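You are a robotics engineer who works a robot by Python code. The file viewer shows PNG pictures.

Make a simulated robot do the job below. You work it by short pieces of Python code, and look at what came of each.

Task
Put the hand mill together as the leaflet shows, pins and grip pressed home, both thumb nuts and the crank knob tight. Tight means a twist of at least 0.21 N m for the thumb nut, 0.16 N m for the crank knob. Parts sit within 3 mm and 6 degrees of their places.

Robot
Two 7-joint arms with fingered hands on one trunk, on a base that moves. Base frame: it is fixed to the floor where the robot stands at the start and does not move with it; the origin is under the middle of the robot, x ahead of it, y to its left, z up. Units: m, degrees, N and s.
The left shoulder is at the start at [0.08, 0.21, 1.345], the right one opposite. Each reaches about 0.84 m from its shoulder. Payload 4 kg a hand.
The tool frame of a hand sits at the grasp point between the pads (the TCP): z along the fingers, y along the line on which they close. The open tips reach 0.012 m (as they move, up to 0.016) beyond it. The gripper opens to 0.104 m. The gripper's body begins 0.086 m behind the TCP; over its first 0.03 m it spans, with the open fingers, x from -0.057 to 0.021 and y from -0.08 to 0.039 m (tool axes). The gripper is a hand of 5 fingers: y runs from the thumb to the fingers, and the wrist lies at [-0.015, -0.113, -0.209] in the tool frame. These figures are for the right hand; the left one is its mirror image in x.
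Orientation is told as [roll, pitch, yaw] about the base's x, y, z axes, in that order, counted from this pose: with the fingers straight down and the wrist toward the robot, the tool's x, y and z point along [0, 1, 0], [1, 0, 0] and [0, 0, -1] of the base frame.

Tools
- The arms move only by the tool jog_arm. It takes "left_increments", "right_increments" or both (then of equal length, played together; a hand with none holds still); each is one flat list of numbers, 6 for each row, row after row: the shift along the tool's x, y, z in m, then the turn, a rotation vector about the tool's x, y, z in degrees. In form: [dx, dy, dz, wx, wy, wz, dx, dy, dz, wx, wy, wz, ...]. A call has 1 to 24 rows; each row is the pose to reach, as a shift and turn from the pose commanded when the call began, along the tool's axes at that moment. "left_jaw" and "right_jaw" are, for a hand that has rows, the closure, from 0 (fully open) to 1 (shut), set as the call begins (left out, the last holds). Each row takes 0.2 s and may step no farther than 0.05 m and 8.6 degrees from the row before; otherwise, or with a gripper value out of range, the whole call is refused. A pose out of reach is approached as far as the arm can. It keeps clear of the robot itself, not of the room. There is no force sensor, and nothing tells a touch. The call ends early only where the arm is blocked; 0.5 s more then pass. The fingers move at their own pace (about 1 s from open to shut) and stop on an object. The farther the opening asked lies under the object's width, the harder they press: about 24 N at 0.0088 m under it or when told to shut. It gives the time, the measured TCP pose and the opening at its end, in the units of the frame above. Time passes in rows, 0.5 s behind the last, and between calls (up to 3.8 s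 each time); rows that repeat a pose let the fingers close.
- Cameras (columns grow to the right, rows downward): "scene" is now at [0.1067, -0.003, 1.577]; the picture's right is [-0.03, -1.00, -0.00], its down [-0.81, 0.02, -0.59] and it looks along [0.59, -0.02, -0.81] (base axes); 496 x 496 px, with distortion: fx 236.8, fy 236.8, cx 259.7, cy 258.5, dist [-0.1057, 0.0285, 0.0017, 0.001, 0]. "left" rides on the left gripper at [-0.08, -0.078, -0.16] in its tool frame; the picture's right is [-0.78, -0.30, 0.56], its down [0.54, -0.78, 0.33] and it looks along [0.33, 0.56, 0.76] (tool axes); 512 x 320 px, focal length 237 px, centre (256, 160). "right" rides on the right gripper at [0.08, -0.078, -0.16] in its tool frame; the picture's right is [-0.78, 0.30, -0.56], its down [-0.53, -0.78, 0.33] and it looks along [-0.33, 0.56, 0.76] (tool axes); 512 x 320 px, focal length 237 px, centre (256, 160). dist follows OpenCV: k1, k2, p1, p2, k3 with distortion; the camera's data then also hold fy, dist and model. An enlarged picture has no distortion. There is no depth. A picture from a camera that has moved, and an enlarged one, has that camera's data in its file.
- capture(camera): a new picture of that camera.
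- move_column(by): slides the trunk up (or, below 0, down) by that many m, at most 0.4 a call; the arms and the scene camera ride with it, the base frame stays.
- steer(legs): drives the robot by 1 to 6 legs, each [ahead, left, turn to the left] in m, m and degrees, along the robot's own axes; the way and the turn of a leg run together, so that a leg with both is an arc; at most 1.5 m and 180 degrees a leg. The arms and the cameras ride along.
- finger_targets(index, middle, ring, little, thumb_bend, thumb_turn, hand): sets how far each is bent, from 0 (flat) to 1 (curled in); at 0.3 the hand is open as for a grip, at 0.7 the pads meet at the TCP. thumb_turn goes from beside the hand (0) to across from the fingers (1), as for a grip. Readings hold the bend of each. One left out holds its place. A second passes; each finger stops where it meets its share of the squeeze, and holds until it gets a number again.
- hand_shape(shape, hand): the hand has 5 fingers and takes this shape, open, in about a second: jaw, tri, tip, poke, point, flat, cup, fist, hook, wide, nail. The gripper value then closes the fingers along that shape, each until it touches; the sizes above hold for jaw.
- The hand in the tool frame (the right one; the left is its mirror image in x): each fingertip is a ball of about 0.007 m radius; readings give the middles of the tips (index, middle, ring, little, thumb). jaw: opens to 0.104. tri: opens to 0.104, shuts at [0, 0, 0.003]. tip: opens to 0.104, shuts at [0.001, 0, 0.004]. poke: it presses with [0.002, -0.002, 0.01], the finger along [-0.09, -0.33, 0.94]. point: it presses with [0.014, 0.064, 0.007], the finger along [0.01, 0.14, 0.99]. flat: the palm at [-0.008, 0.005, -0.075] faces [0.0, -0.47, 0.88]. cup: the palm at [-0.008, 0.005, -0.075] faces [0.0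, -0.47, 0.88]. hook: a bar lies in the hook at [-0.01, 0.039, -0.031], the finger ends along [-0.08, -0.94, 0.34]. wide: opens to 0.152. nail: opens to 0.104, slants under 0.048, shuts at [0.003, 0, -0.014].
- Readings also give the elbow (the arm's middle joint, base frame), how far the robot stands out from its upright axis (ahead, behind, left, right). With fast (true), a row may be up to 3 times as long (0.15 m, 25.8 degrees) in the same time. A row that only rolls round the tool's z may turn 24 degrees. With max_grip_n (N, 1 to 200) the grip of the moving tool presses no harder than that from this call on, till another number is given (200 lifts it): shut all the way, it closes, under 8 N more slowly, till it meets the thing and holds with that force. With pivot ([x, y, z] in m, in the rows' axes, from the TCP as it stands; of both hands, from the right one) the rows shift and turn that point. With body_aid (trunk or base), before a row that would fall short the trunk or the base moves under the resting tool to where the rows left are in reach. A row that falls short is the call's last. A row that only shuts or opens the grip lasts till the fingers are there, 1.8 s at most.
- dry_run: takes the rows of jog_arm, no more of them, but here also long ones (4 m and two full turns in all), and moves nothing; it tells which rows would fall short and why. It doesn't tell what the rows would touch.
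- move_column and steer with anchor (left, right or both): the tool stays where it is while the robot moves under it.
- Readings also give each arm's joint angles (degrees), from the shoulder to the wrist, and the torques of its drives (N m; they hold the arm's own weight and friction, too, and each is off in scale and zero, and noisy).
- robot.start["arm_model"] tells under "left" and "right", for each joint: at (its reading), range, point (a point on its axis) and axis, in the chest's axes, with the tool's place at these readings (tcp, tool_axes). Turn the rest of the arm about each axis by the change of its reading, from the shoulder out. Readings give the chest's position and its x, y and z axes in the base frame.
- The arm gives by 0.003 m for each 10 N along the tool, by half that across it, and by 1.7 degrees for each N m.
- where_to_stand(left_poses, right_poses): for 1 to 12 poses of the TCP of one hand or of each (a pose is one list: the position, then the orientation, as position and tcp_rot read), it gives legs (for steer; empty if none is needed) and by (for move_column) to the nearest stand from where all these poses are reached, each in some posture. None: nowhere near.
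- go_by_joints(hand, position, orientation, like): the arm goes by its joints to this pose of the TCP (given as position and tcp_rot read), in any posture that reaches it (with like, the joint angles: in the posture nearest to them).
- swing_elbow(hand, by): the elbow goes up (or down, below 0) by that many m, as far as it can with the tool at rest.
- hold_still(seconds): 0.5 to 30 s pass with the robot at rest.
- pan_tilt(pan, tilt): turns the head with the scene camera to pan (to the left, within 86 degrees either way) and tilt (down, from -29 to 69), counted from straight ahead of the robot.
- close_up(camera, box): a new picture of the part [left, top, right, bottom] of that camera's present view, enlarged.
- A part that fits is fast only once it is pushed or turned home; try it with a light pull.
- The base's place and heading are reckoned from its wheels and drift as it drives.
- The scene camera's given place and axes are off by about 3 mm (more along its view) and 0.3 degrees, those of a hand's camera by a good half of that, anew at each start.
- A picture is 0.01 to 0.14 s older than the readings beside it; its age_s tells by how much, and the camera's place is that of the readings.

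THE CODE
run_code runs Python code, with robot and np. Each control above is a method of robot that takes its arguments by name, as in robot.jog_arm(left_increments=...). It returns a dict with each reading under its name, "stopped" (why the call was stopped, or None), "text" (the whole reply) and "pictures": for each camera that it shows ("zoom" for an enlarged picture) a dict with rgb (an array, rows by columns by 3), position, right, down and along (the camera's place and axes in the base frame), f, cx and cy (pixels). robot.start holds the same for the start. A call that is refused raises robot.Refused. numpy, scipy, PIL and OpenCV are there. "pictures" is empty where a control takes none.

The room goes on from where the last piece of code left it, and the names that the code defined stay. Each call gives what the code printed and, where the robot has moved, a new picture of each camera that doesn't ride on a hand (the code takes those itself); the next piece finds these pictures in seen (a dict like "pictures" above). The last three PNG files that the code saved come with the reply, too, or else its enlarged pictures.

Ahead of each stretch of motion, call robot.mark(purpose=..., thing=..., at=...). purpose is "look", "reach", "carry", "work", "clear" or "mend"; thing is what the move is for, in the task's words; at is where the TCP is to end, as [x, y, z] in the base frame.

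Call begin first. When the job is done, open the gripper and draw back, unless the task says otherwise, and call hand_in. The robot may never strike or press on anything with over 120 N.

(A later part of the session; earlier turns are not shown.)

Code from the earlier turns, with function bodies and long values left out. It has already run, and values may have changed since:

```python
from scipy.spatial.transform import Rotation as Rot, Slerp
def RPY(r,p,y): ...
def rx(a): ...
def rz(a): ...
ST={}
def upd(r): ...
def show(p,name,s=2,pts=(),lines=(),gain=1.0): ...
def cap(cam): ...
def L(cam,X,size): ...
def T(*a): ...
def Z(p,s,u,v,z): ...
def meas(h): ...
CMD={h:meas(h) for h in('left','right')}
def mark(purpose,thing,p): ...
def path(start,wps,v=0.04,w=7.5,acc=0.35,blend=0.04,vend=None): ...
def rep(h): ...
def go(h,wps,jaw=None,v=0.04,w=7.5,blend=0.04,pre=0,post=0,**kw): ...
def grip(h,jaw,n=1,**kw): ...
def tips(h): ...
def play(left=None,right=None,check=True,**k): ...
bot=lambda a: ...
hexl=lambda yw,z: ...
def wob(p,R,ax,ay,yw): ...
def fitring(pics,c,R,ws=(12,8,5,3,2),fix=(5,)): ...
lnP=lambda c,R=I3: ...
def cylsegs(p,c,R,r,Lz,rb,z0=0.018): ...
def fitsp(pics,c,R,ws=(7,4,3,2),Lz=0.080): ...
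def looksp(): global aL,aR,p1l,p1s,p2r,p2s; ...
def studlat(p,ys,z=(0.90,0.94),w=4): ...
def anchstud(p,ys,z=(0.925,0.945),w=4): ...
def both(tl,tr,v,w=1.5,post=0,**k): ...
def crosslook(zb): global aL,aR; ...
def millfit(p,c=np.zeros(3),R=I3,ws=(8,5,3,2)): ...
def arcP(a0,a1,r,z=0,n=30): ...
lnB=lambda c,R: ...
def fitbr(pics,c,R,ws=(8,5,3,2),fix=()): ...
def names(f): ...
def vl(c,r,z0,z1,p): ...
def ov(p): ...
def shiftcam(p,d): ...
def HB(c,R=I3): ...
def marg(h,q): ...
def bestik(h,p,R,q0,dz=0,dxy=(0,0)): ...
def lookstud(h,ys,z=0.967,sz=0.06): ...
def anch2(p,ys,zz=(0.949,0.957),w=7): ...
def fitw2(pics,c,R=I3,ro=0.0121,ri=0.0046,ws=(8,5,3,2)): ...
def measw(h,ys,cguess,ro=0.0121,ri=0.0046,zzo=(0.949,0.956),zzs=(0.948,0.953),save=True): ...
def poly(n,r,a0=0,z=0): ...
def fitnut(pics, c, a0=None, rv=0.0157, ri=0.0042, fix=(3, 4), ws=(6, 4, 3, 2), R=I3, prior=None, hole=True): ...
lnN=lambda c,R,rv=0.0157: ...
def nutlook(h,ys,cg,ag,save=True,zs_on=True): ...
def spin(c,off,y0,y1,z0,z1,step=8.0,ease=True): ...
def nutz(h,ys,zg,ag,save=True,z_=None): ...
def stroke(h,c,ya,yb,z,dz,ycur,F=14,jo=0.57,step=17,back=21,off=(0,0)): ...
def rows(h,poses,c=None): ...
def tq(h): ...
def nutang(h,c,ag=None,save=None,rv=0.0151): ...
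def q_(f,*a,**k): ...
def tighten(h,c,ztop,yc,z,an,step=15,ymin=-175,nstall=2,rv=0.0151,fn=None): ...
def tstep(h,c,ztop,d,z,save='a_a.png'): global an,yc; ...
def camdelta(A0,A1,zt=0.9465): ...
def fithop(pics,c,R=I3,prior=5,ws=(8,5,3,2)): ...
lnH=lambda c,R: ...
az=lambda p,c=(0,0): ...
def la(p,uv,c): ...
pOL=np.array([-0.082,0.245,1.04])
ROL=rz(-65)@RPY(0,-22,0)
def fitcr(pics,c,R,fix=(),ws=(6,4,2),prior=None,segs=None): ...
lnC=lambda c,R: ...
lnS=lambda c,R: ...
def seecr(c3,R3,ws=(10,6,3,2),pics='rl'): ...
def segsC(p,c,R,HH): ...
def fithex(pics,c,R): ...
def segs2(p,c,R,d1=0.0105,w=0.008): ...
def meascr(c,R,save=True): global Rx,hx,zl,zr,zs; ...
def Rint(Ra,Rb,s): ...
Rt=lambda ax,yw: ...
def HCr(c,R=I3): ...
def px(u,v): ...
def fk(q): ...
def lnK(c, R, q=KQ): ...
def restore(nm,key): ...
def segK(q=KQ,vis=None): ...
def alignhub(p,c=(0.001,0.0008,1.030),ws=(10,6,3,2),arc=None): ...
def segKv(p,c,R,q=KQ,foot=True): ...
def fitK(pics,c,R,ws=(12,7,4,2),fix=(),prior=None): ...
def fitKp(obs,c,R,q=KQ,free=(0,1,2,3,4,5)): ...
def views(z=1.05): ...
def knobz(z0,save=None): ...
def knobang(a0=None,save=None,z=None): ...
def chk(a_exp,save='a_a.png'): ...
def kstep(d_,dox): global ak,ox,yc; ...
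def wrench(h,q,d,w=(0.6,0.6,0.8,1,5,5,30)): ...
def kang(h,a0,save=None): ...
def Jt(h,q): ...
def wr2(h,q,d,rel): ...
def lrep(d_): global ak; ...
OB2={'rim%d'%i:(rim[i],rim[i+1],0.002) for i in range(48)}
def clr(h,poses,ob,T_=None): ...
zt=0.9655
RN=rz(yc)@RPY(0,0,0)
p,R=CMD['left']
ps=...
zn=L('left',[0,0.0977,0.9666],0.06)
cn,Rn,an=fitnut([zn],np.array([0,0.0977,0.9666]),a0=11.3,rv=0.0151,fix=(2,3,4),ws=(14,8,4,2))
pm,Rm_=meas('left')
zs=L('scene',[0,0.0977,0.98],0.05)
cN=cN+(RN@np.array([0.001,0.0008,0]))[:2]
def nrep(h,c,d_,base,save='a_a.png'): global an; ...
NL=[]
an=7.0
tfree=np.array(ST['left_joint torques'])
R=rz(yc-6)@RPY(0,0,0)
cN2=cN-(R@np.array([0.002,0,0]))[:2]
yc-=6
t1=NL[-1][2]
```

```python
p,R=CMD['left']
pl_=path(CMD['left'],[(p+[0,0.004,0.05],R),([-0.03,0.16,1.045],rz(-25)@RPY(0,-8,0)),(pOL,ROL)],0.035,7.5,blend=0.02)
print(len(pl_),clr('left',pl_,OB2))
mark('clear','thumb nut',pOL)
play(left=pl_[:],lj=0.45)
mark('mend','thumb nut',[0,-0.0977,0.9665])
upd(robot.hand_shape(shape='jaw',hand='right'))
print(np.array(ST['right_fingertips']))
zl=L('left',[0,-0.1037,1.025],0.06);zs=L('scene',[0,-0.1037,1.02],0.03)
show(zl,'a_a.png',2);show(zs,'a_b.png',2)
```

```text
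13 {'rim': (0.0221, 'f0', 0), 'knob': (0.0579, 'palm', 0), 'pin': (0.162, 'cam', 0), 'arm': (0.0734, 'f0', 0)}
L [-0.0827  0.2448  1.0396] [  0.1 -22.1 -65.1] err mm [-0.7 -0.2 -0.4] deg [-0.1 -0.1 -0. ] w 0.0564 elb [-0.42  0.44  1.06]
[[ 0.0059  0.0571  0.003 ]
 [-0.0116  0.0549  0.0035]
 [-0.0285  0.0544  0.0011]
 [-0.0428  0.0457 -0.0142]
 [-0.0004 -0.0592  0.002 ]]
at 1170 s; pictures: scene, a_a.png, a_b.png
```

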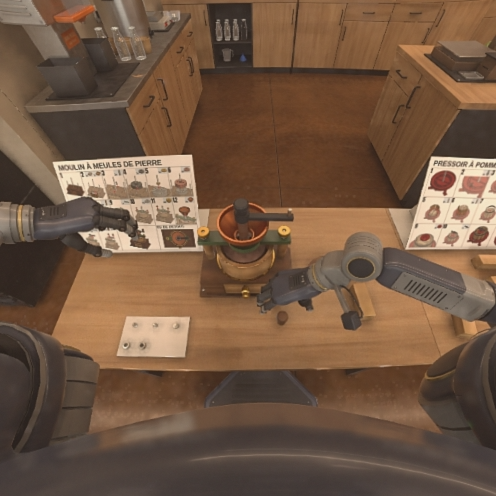

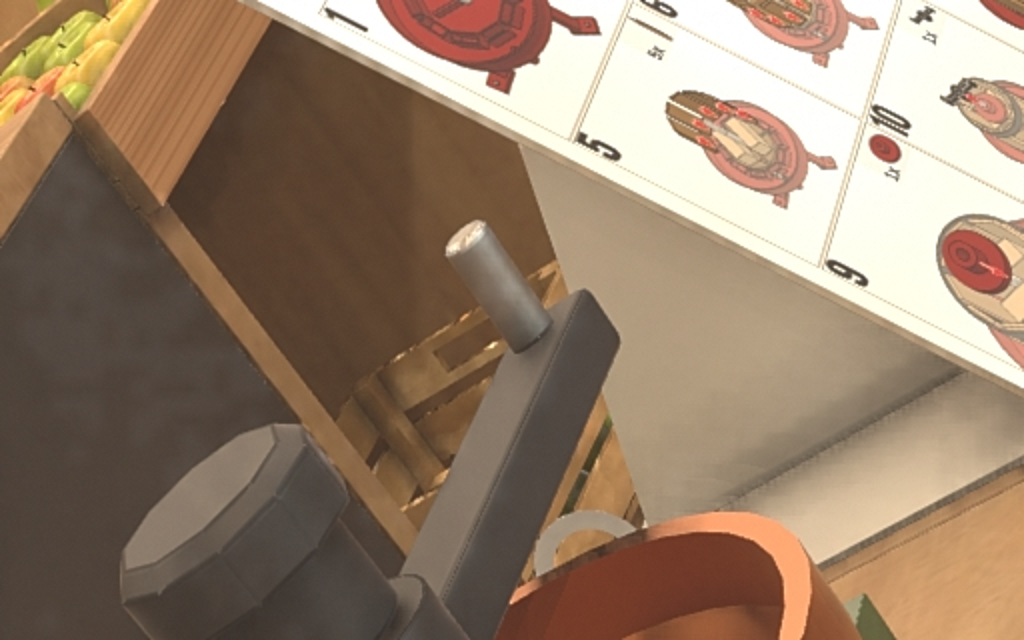

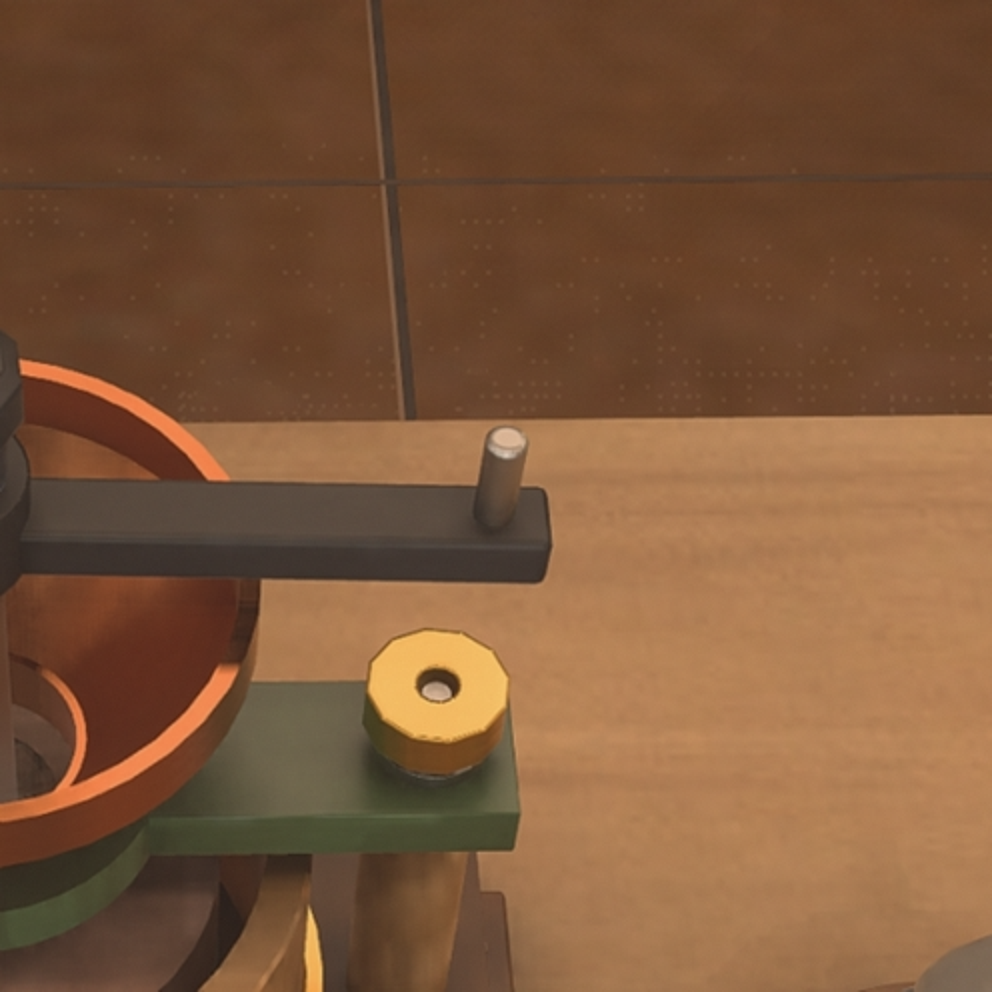

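```python
ptop,r1=T((zl,2,467,238),(zs,2,507,439));pbase,r2=T((zl,2,530,334),(zs,2,494,515));print(ptop,r1,pbase,r2)
print(Z(zs,2,437,685,0.9666),Z(zs,2,485,443,ptop[2]),Z(zs,2,529,443,ptop[2]))
OB2['pin']=([ptop[0],ptop[1],1.015],[ptop[0],ptop[1],ptop[2]-0.003],0.004);OB2['arm']=([0.001,0,1.015],[ptop[0],-0.107,1.015],0.0095)
Tc=[[0.006,0.018,0.004],[-0.011,0.018,0.004],[-0.027,0.008,0],[-0.042,0.01,-0.012],[0,-0.020,0.003]]
To=[[0.006,0.031,0.004],[-0.011,0.031,0.004],[-0.028,0.031,0],[-0.043,0.03,-0.015],[0,-0.032,0.003]]
cR=np.array([0,-0.0977])
for pit in(0,4,-4):
  for yw in(12,0,-10):
    R=rz(yw)@RPY(0,pit,0);p=np.r_[cR,0.9665]+rz(yw)@[0,0.003,0]
    print(pit,yw,'wrist',np.round(R@[-0.015,-0.113,-0.209],3),'pin in tool',np.round(R.T@(ptop-p)*1000,1),clr('right',[(p,R)],OB2,Tc),clr('right',[(p,R)],OB2,To)['rim'],bestik('right',p,R,[10,100,-85,100,65,-85,90]))
```

```text
[-0.0019 -0.1041  1.0398] [0.0001, 0.0001] [-0.0022 -0.1036  1.021 ] [0.0007, 0.0007]
[ 0.0002 -0.0978  0.9666] [-0.0027 -0.1     1.0398] [-0.0028 -0.108   1.0398]
0 12 wrist [-0.107 -0.038  0.209] pin in tool [ -8.9  -3.2 -73.3] {'rim': (0.0147, 'f0', 0), 'knob': (0.0506, 'palm', 0), 'pin': (0.0062, 'palm', 0), 'arm': (0.0091, 'f0', 0)} (0.0161, 'f0', 0) (25, array([ 33.,  93., -95., 115.,  55., -72.,  76.]), array([-0.14, -0.43,  1.21]))
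0 0 wrist [-0.113 -0.015  0.209] pin in tool [ -9.4  -1.9 -73.3] {'rim': (0.0219, 'f0', 0), 'knob': (0.0552, 'palm', 0), 'pin': (0.0055, 'palm', 0), 'arm': (0.0125, 'f0', 0)} (0.0245, 'f0', 0) (25, array([ 28.,  95., -95., 113.,  55., -81.,  89.]), array([-0.12, -0.41,  1.21]))
0 -10 wrist [-0.114  0.005  0.209] pin in tool [ -9.7  -0.8 -73.3] {'rim': (0.0219, 'thumb', 0), 'knob': (0.0576, 'palm', 0), 'pin': (0.005, 'palm', 0), 'arm': (0.0114, 'thumb', 0)} (0.0229, 'thumb', 0) (25, array([ 24.,  95., -96., 111.,  56., -88., 100.]), array([-0.11, -0.39,  1.22]))
4 12 wrist [-0.093 -0.035  0.216] pin in tool [ -8.9  -8.3 -72.9] {'rim': (0.0145, 'f0', 0), 'knob': (0.0508, 'palm', 0), 'pin': (0.0096, 'palm', 0), 'arm': (0.009, 'thumb', 0)} (0.0161, 'f0', 0) (25, array([ 33.,  93., -93., 111.,  61., -74.,  72.]), array([-0.14, -0.43,  1.2 ]))
4 0 wrist [-0.098 -0.015  0.216] pin in tool [ -9.4  -7.  -73. ] {'rim': (0.0224, 'f0', 0), 'knob': (0.0564, 'palm', 0), 'pin': (0.0087, 'palm', 0), 'arm': (0.0092, 'thumb', 0)} (0.0251, 'f0', 0) (25, array([ 28.,  94., -94., 110.,  60., -81.,  85.]), array([-0.12, -0.41,  1.21]))
4 -10 wrist [-0.099  0.002  0.216] pin in tool [ -9.7  -5.9 -73. ] {'rim': (0.0223, 'thumb', 0), 'knob': (0.059, 'thumb', 0), 'pin': (0.0079, 'palm', 0), 'arm': (0.0081, 'thumb', 0)} (0.0233, 'thumb', 0) (25, array([ 25.,  95., -94., 109.,  60., -87.,  96.]), array([-0.11, -0.39,  1.21]))
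-4 12 wrist [-0.121 -0.041  0.201] pin in tool [ -8.9   1.9 -73.3] {'rim': (0.0147, 'f0', 0), 'knob': (0.0508, 'palm', 0), 'pin': (0.0034, 'palm', 0), 'arm': (0.006, 'f0', 0)} (0.0158, 'f0', 0) (25, array([ 34.,  94., -97., 117.,  50., -72.,  80.]), array([-0.14, -0.43,  1.21]))
-4 0 wrist [-0.127 -0.015  0.201] pin in tool [ -9.4   3.2 -73.2] {'rim': (0.0213, 'f0', 0), 'knob': (0.0542, 'palm', 0), 'pin': (0.0027, 'palm', 0), 'arm': (0.0093, 'f0', 0)} (0.0238, 'f0', 0) (25, array([ 28.,  95., -98., 116.,  50., -81.,  94.]), array([-0.12, -0.41,  1.22]))
-4 -10 wrist [-0.128  0.007  0.201] pin in tool [ -9.7   4.3 -73.2] {'rim': (0.0216, 'thumb', 0), 'knob': (0.0562, 'palm', 0), 'pin': (0.0021, 'palm', 0), 'arm': (0.011, 'f2', 0)} (0.0225, 'thumb', 0) (25, array([ 23.,  96., -98., 114.,  52., -89., 104.]), array([-0.11, -0.38,  1.22]))
at 1170 s; pictures: none, as the robot has not moved
```

```python
def RP(yw): return rz(yw)@RPY(0,2,0)
def pR(yw,ox,z): return np.r_[cR,z]+rz(yw)@np.array([0,ox,0])
yc=10;oxr=0.003;zt=0.9662
OB2['nutR']=([0,-0.0977,0.95],[0,-0.0977,0.953],0.015)
p,R=CMD['right']
ps=path(CMD['right'],[([-0.155,-0.115,0.99],rz(72)@RPY(0,0,0)),([-0.10,-0.105,1.085],RP(35)),(pR(10,oxr,1.085)+[-0.012,0,0],RP(12)),(pR(10,oxr,1.055),RP(10)),(pR(10,oxr,0.988),RP(10))],0.033,7.5,blend=0.02)
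print(len(ps),clr('right',ps,OB2,To))
play(right=ps,rj=0.54)
print(np.array(ST['right_fingertips']))
pr=cap('right');zn=L('right',[0,-0.0977,0.985],0.12);show(zn,'a_a.png',2)
zl=L('left',[0,-0.1037,1.03],0.10);show(zl,'a_b.png',2)
```

```text
18 {'rim': (0.0194, 'f0', 17), 'knob': (0.0547, 'palm', 17), 'pin': (0.0179, 'thumb', 14), 'arm': (0.0132, 'thumb', 15), 'nutR': (0.0209, 'f1', 17)}
R [ 0.0017 -0.0934  0.989 ] [ 0.1  2.2 10.1] err mm [2.2 1.4 1. ] deg [0.1 0.2 0.1] w 0.0476 elb [-0.14 -0.43  1.19]
[[ 0.0064  0.0302  0.0034]
 [-0.0116  0.0313  0.0046]
 [-0.0275  0.032   0.    ]
 [-0.0412  0.0328 -0.012 ]
 [ 0.0004 -0.0317  0.0026]]
at 1174 s; pictures: scene, a_a.png, a_b.png
```

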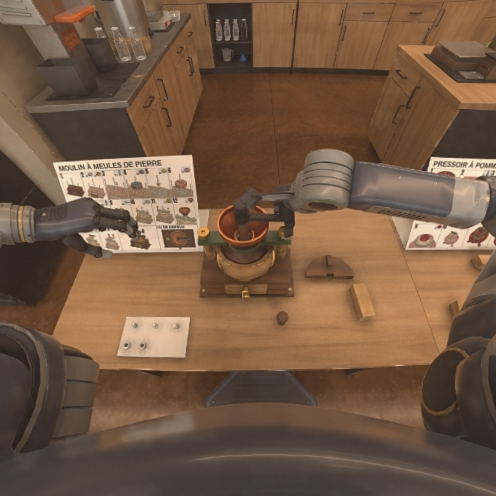

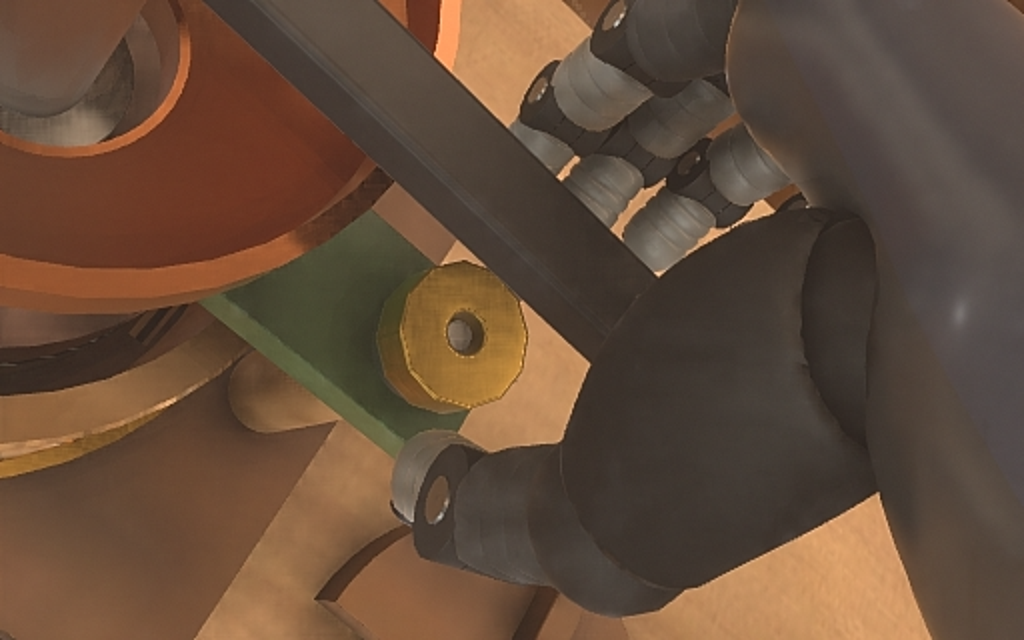

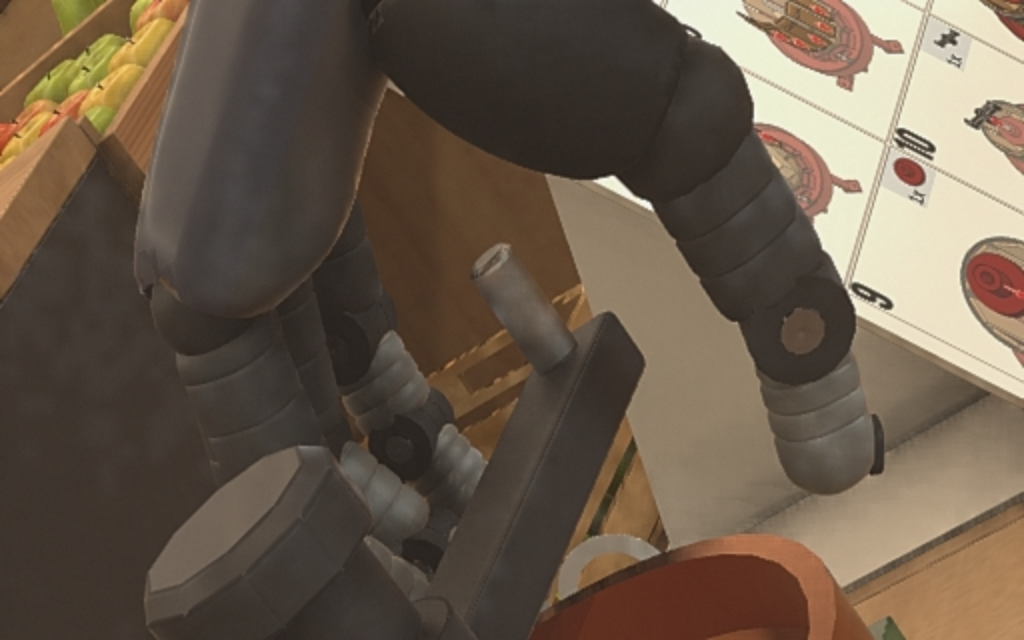

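```python
def ony(p,u,v,y):
    uv=px(u,v);d=p['along']+p['right']*(uv[0]-p['cx'])/p['f']+p['down']*(uv[1]-p['cy'])/p['f'];return p['position']+d*(y-p['position'][1])/d[1]
pt=ony(zl,491,259,-0.104);print('pin top',pt)
for u in[(385,80),(440,130),(520,168),(610,178),(650,205)]: print('thenar',np.round((ony(zl,*u,-0.099)-pt+[0,0,-0.0222])*1000,1))
for u in[(385,80),(370,160),(345,230),(300,285)]: print('palm',np.round((ony(zl,*u,-0.085)-pt+[0,0,-0.0222])*1000,1))
zn=L('right',[0,-0.0977,0.9666],0.06);cn,Rn,an=fitnut([zn],np.array([0,-0.0977,0.9666]),rv=0.0151,fix=(2,3,4),ws=(14,8,4,2));show(zn,'a_a.png',2,lines=lnN(cn,Rn,0.0151))
pm,Rm_=meas('right');print((cn-pm)*1000)
```

```text
pin top [-0.0021 -0.104   1.04  ]
thenar [-5.   5.  10.2]
thenar [-7.6  5.  -0.4]
thenar [-14.7   5.  -11.9]
thenar [-25.5   5.  -20.8]
thenar [-28.3   5.  -27.6]
palm [-11.7  19.   13.1]
palm [-2.5 19.   5.2]
palm [ 7.4 19.  -0.9]
palm [19.  19.  -3.7]
nut [ 0.0003 -0.0982  0.9666] vertex 6.8 axis [0. 0.] 120
[ -1.3701  -4.7775 -22.4   ]
at 1174 s; pictures: a_a.png
```

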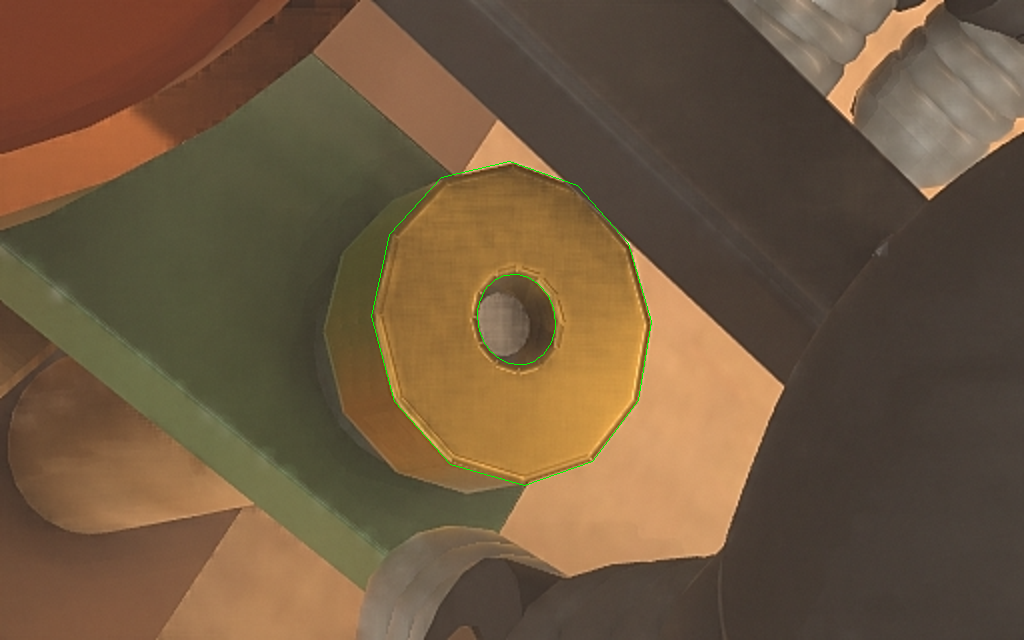

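```python
def RP(yw): return rz(yw)@rx(-6)@RPY(0,2,0)
cR=np.array([-0.0005,-0.0980]);zt=0.9662
for yw in(10,-10): print(clr('right',[(pR(yw,oxr,zt),RP(yw))],OB2,Tc),np.round(RP(yw).T@(ptop-pR(yw,oxr,zt))*1000,1))
go('right',[(pR(10,oxr,0.980),RP(10)),(pR(10,oxr,zt),RP(10))],v=0.008,w=4,blend=0.004)
NL=[];nrep('right',cR,0,None);tfree=np.array(ST['right_joint torques']);print(np.round(tips('right'),4))
zl=L('left',[0,-0.1037,1.03],0.08);show(zl,'a_b.png',2,gain=1.5)
```

```text
{'rim': (0.0119, 'f0', 0), 'knob': (0.0434, 'palm', 0), 'pin': (0.0092, 'palm', 0), 'arm': (0.0093, 'f0', 0), 'nutR': (-0.002, 'f0', 0)} [-16.4  -5.  -72.1]
{'rim': (0.0176, 'thumb', 0), 'knob': (0.049, 'palm', 0), 'pin': (0.0082, 'palm', 0), 'arm': (0.0094, 'thumb', 0), 'nutR': (-0.002, 'f0', 0)} [-16.9  -2.9 -72.2]
R [-0.0004 -0.0951  0.9671] [-5.8  2.1  9.8] err mm [ 0.6 -0.   0.9] deg [0.2 0.1 0. ] w 0.0476 elb [-0.12 -0.41  1.2 ]
10 ang 6.0 moved 0.8 in hand [-2.7  0.8] tau [ 0.12 10.34  3.5  -0.2  -0.95  0.16 -0.06] ye 0.02 tips [[6.4, 30.2, 3.4], [-11.6, 31.3, 4.6], [0.4, -31.7, 2.6]]
[[ 0.0282 -0.084   0.962 ]
 [ 0.0324 -0.1016  0.9626]
 [ 0.0359 -0.1166  0.9687]
 [ 0.0393 -0.1286  0.982 ]
 [-0.0317 -0.1004  0.9656]]
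at 1175 s; pictures: scene, a_a.png, a_b.png
```

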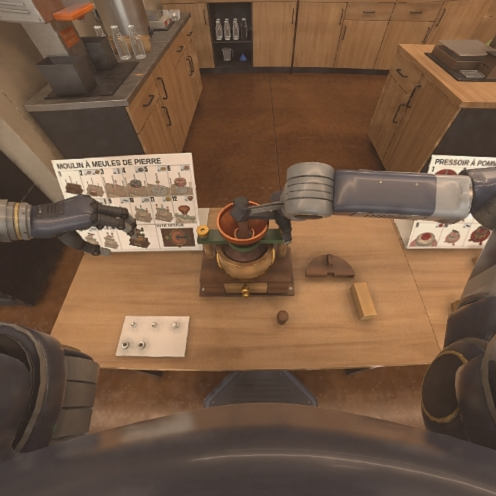

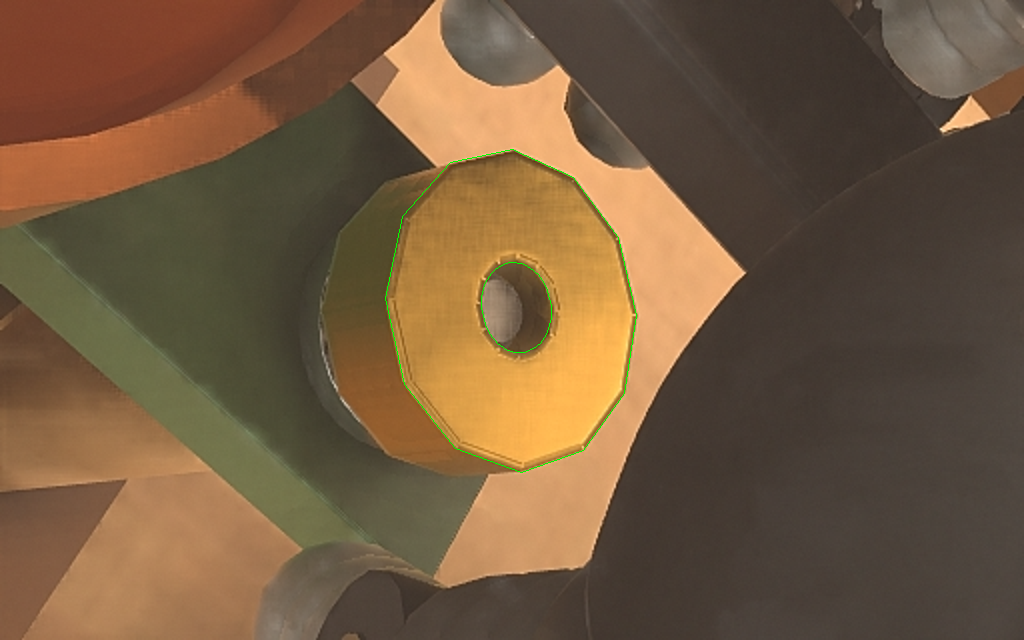

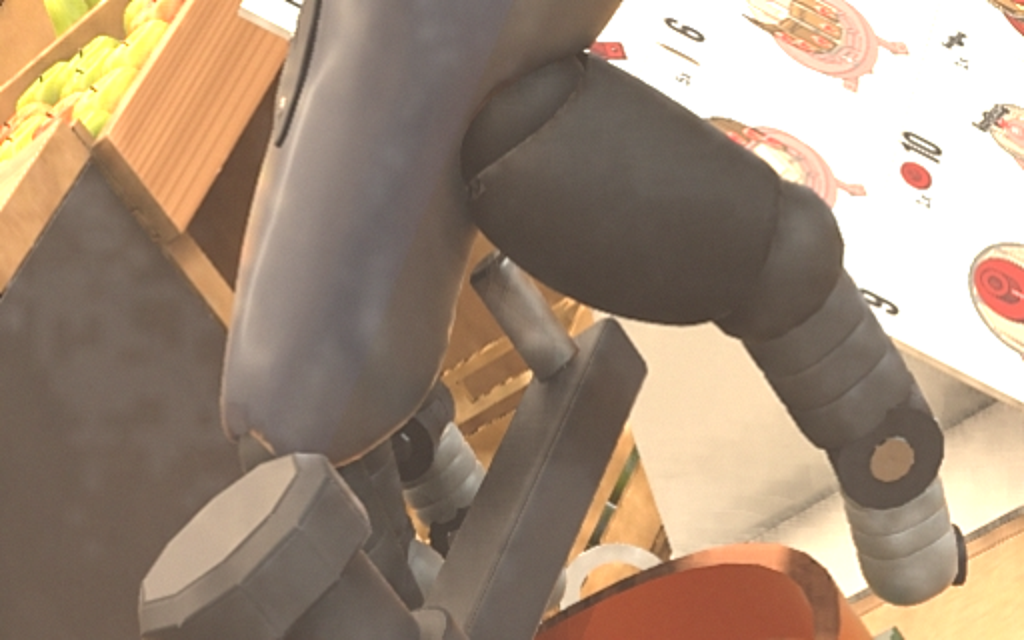

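```python
zt=0.9648
mark('work','thumb nut',pR(10,oxr,zt))
play(right=[(pR(10,oxr,zt),RP(10))],quiet=True)
grip('right',1.0,max_grip_n=200);nrep('right',cR,0,tfree);print(np.round(tips('right'),4),ST['right_bend'])
zl=L('left',[0,-0.1037,1.03],0.08);show(zl,'a_b.png',2,gain=1.5)
if np.linalg.norm((meas('right')[0]-CMD['right'][0]))<0.004:
    play(right=[(pR(y_,oxr,zt),RP(y_)) for y_ in(6.5,3)]);yc=3
    Tw,e=nrep('right',cR,7,tfree)
```

```text
R [-0.0016 -0.0956  0.9645] [-5.8  2.1  9.9] err mm [-0.6 -0.5 -0.3] deg [0.2 0.1 0.1] w 0.0202 elb [-0.12 -0.41  1.2 ]
10 ang 4.4 moved 1.5 in hand [-3.3  0.7] tau [ 0.99 12.18  3.77 -0.44 -0.98 -0.23 -0.04] ye 0.12 tips [[6.8, 17.8, 3.3], [-11.2, 19.7, 4.2], [-0.1, -15.9, 2.6]]
    (array([ 1.69,  1.41,  2.29, -0.  , -0.  , -0.09]), 'twist about the axis 0.08', array([ 0.32,  1.23, -0.06, -0.26,  0.03,  0.02, -0.  ]))
[[ 0.0147 -0.0862  0.9599]
 [ 0.0197 -0.1036  0.9607]
 [ 0.0159 -0.1202  0.9672]
 [ 0.0204 -0.1337  0.9807]
 [-0.0173 -0.0987  0.9625]] [0.62, 0.6, 0.66, 0.65, 0.63, 1.0]
R [-0.001  -0.0936  0.9653] [-5.6  1.9  2.9] err mm [-0.3  1.4  0.5] deg [ 0.4 -0.1  0.1] w 0.0185 elb [-0.11 -0.39  1.2 ]
3 ang 4.2 moved 0.3 in hand [-4.5  0.9] tau [ 1.47 10.87  3.08 -0.44 -0.98 -0.59  0.  ] ye 0.11 tips [[7.0, 16.9, 3.7], [-11.2, 19.7, 4.2], [-1.7, -15.6, 2.6]]
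    (array([ 2.74,  0.67,  0.58,  0.  , -0.  , -0.2 ]), 'twist about the axis 0.19', array([ 0.22,  0.12, -0.06,  0.1 , -0.  ,  0.  ,  0.  ]))
at 1179 s; pictures: scene, a_b.png, a_a.png
```

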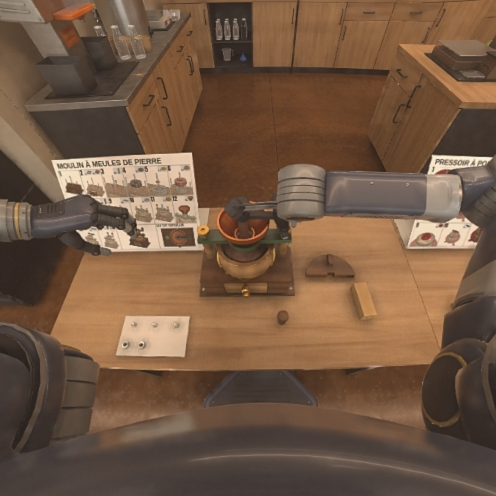

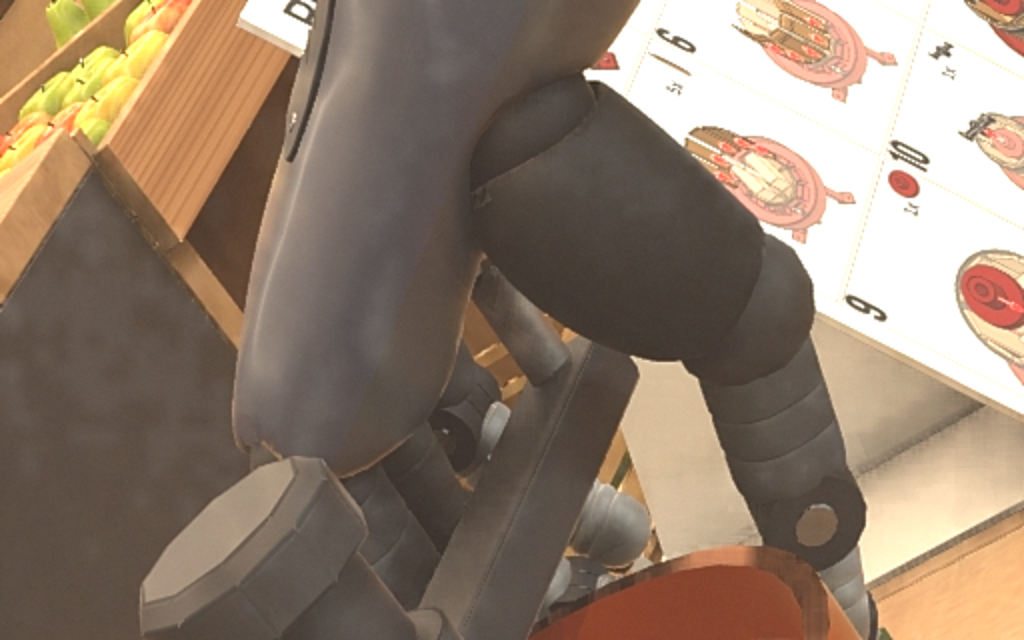

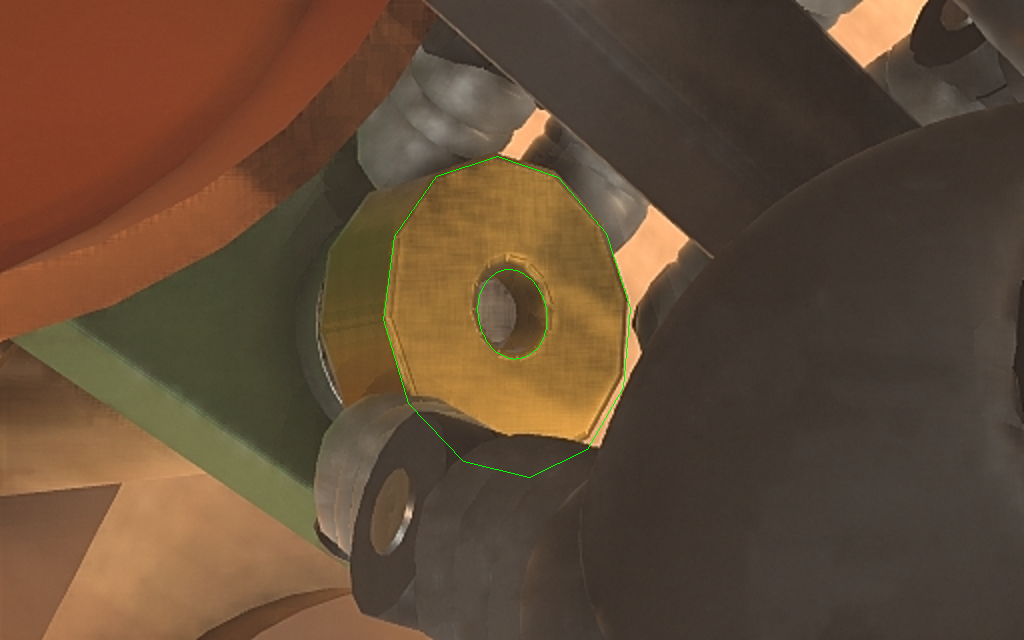

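```python
play(right=[(pR(-0.5,oxr-0.0008,zt),RP(-0.5)),(pR(-4,oxr-0.0015,zt),RP(-4))]);yc=-4
Tw,e=nrep('right',cR,7,tfree)
if Tw<0.42 and e<0.005:
    play(right=[(pR(-6.5,oxr-0.002,zt),RP(-6.5)),(pR(-9,oxr-0.0025,zt),RP(-9))]);yc=-9
    Tw,e=nrep('right',cR,5,tfree)
zl=L('left',[0,-0.1037,1.03],0.08);show(zl,'a_b.png',2,gain=1.5)
```

```text
R [-0.0005 -0.094   0.9653] [-5.5  2.3 -3.8] err mm [-0.1  2.5  0.5] deg [0.5 0.3 0.4] w 0.0177 elb [-0.11 -0.38  1.2 ]
-4 ang 5.8 moved -1.6 in hand [-4.8  0.6] tau [ 3.1  12.98  2.46 -0.91 -1.44 -1.14 -0.07] ye 0.41 tips [[9.2, 15.5, 4.0], [-11.0, 19.9, 4.2], [-1.7, -15.6, 2.6]]
    (array([ 5.28, -1.29,  1.55,  0.  , -0.  , -0.18]), 'twist about the axis 0.18', array([ 0.71,  1.42, -0.58,  0.32,  0.01,  0.03,  0.  ]))
R [-0.0013 -0.0929  0.9656] [-5.8  1.8 -8.4] err mm [-0.9  4.6  0.8] deg [ 0.2 -0.2  0.8] w 0.0176 elb [-0.1  -0.37  1.2 ]
-9 ang 6.0 moved -0.2 in hand [-4.   2.7] tau [ 5.04 12.61  2.62 -1.24 -1.5  -1.41 -0.09] ye 0.82 tips [[8.3, 16.2, 3.6], [-10.8, 20.3, 4.2], [-2.2, -16.2, 2.2]]
    (array([ 6.23, -2.56,  1.08, -0.  , -0.  , -0.19]), 'twist about the axis 0.18', array([ 2.09,  0.95, -0.03,  0.26,  0.02,  0.05,  0.  ]))
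at 1180 s; pictures: scene, a_a.png, a_b.png
```

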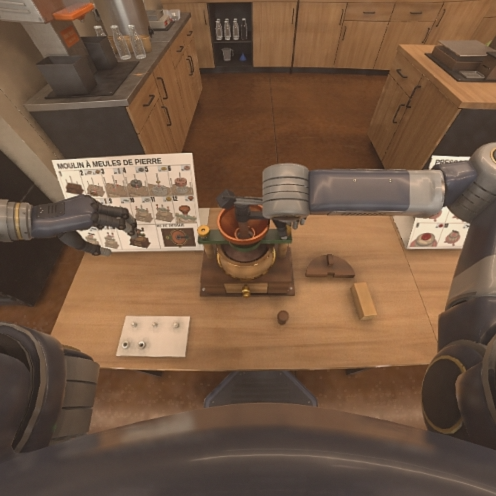

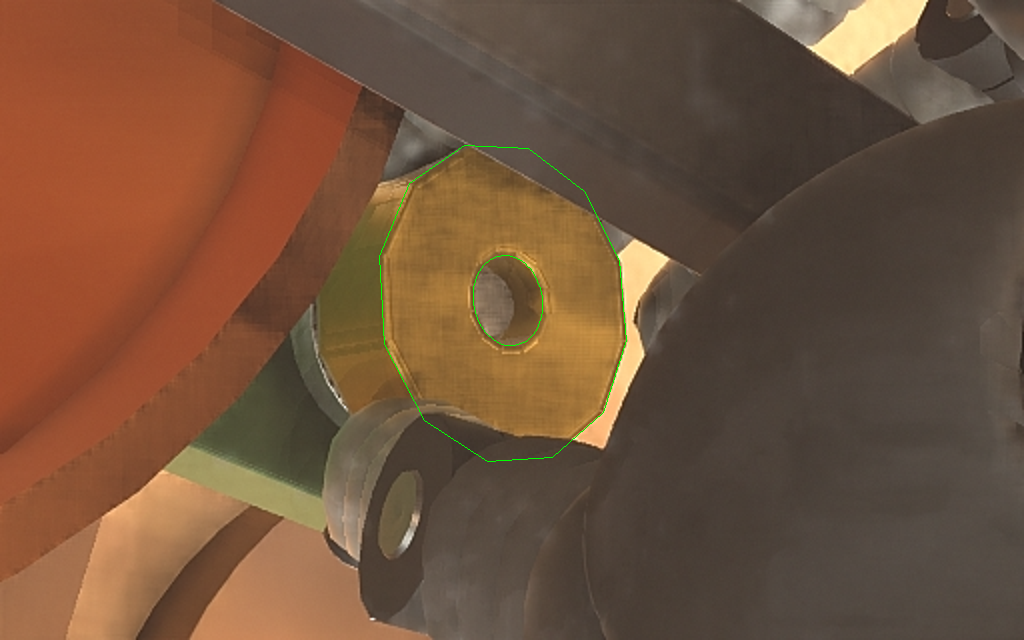

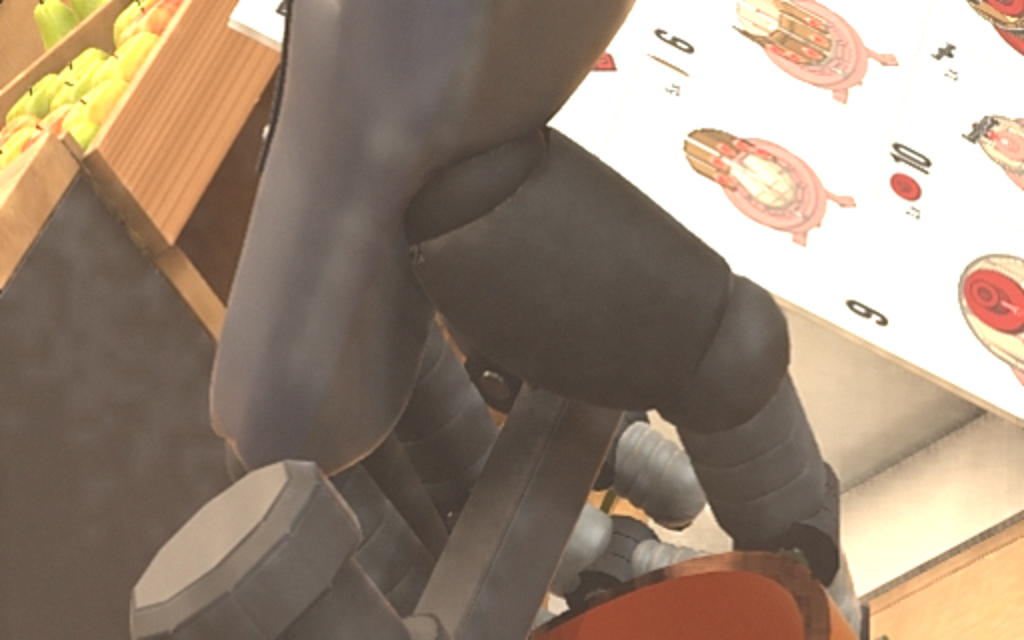

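```python
mark('clear','thumb nut',pR(0,oxr,1.09))
play(right=[CMD['right']],rj=0.52)
nrep('right',cR,0,None,'a_a.png');t1=NL[-1][2]
for l in NL[1:-1]:
    f_=(10-l[0])/(10-yc);print(l[0],np.round(l[2]-(tfree*(1-f_)+t1*f_),2),wr2('right',l[3],l[2]-(tfree*(1-f_)+t1*f_),l[4]))
print(np.round(Jt('right',NL[-1][3]),3))
zl=L('left',[0,-0.1037,1.03],0.08);show(zl,'a_b.png',2,gain=1.5)
```

```text
R [-0.0007 -0.0985  0.9655] [-6.3  1.9 -9.2] err mm [-0.3 -1.   0.7] deg [-0.3 -0.   0. ] w 0.049 elb [-0.1  -0.38  1.2 ]
-9 ang 5.8 moved 0.2 in hand [1.  1.3] tau [ 0.14 11.73  3.5   0.05 -0.89 -0.1  -0.04] ye 0.04 tips [[6.0, 32.1, 4.1], [-11.5, 32.2, 4.3], [-0.1, -32.7, 3.4]]
10 [ 0.87  1.84  0.27 -0.24 -0.03 -0.39  0.02] (array([ 1.69,  1.41,  2.29, -0.  , -0.  , -0.09]), 'twist about the axis 0.08', array([ 0.32,  1.23, -0.06, -0.26,  0.03,  0.02, -0.  ]))
3 [ 1.34  0.02 -0.42 -0.33 -0.05 -0.65  0.05] (array([ 2.35,  0.12, -0.15,  0.  , -0.  , -0.17]), 'twist about the axis 0.17', array([ 0.29, -0.24,  0.06,  0.09, -0.  ,  0.  ,  0.  ]))
-4 [ 2.97  1.62 -1.04 -0.89 -0.53 -1.11 -0.02] (array([ 4.47, -2.3 ,  0.11,  0.  , -0.  , -0.13]), 'twist about the axis 0.14', array([ 0.82,  0.7 , -0.34,  0.29,  0.  ,  0.02,  0.  ]))
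-9 [ 4.9   0.88 -0.88 -1.29 -0.61 -1.31 -0.05] (array([ 5.12, -3.83, -0.9 , -0.  , -0.  , -0.11]), 'twist about the axis 0.11', array([ 2.21, -0.02,  0.3 ,  0.22,  0.02,  0.04,  0.  ]))
[[-0.344  0.206  0.031  0.108  0.031  0.994]
 [-0.077  0.199 -0.294 -0.971 -0.21   0.112]
 [ 0.197  0.024 -0.297 -0.218  0.974 -0.067]
 [ 0.048 -0.299  0.021 -0.054 -0.08  -0.995]
 [-0.015 -0.209  0.114  0.994 -0.098 -0.046]
 [ 0.235 -0.02  -0.006  0.051  0.798 -0.601]
 [ 0.035  0.012 -0.009  0.     0.602  0.799]]
at 1182 s; pictures: scene, a_a.png, a_b.png
```

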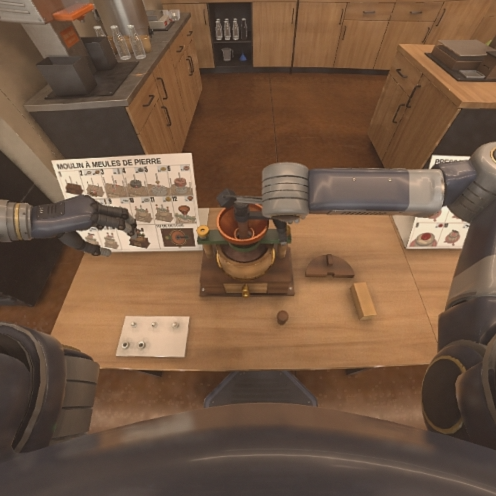

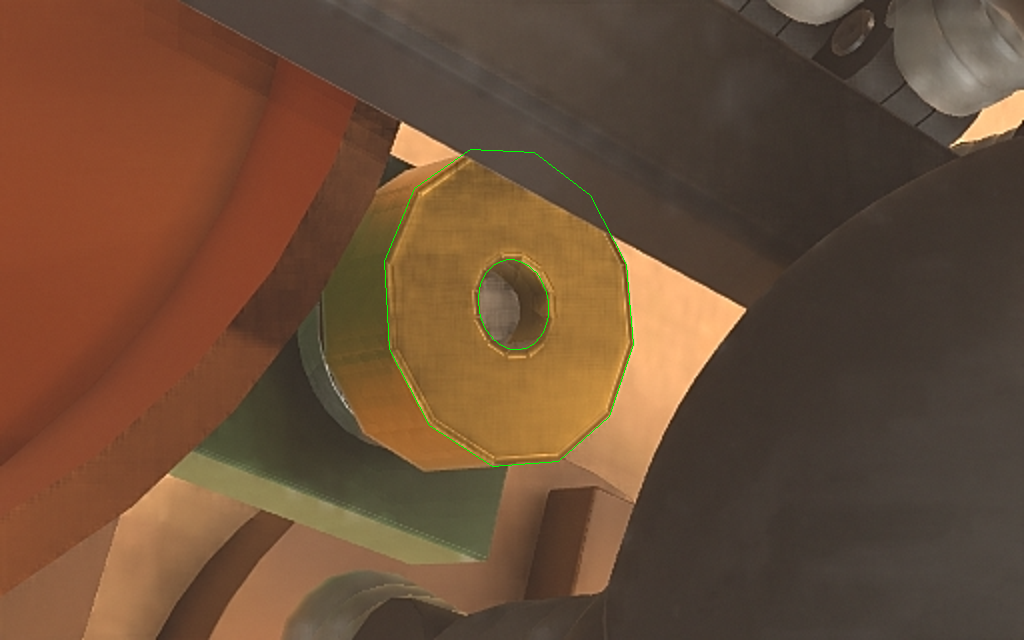

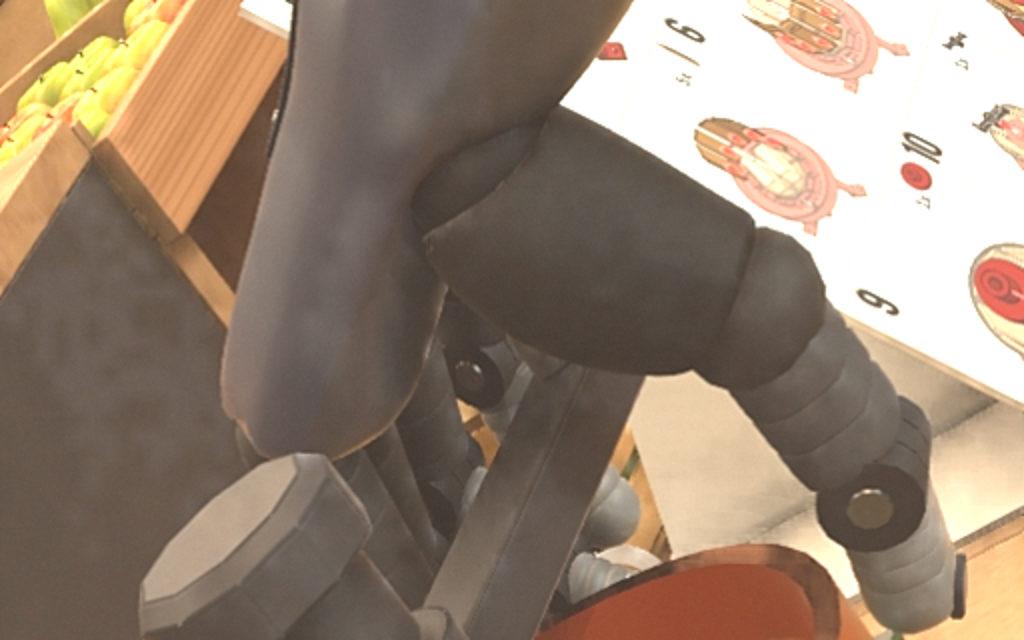

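```python
mark('mend','thumb nut',pR(10,0.002,zt))
oxr=0.002
play(right=[(pR(y_,oxr,zt),RP(y_)) for y_ in(-5,2,8,11)]);yc=11
NL=[];nrep('right',cR,0,None);tfree=np.array(ST['right_joint torques'])
upd(robot.finger_targets(index=0.8,middle=0.8,thumb_bend=0.8,hand='right'));rep('right')
nrep('right',cR,0,tfree);print(np.round(tips('right'),4),ST['right_bend'])
zl=L('left',[0,-0.1037,1.03],0.08);show(zl,'a_b.png',2,gain=1.5)
```

```text
R [-0.0004 -0.0961  0.9647] [-6.1  2.2 10.9] err mm [ 0.5 -0.  -0.1] deg [-0.1  0.2  0.1] w 0.0494 elb [-0.12 -0.41  1.2 ]
11 ang 5.9 moved -0.1 in hand [-1.3  0.5] tau [-0.36 11.01  3.57  0.16 -0.92  0.03 -0.03] ye 0.13 tips [[6.0, 32.1, 4.1], [-11.5, 32.2, 4.3], [-0.1, -32.7, 3.4]]
R [-0.0025 -0.0965  0.9663] [-6.1  2.6 10.9] err mm [-1.6 -0.4  1.5] deg [-0.2  0.6  0.1] w 0.0193 elb [-0.12 -0.41  1.2 ]
11 ang 5.3 moved 0.6 in hand [-2.3  1.7] tau [ 0.78 11.48  4.12 -1.36 -1.61  0.16  0.01] ye 0.13 tips [[7.6, 18.8, 3.1], [-10.5, 21.3, 2.4], [1.6, -15.5, 4.4]]
    (array([ 0.22, -3.86, -0.59, -0.01, -0.  , -0.01]), 'twist about the axis 0.02', array([ 0.73, -0.01,  0.32, -0.33,  0.03,  0.02, -0.  ]))
[[ 0.0144 -0.0858  0.9616]
 [ 0.0204 -0.1029  0.9641]
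 [ 0.0353 -0.1167  0.9676]
 [ 0.0393 -0.1298  0.9815]
 [-0.0181 -0.0983  0.9625]] [0.61, 0.61, 0.51, 0.51, 0.66, 1.0]
at 1184 s; pictures: scene, a_a.png, a_b.png
```

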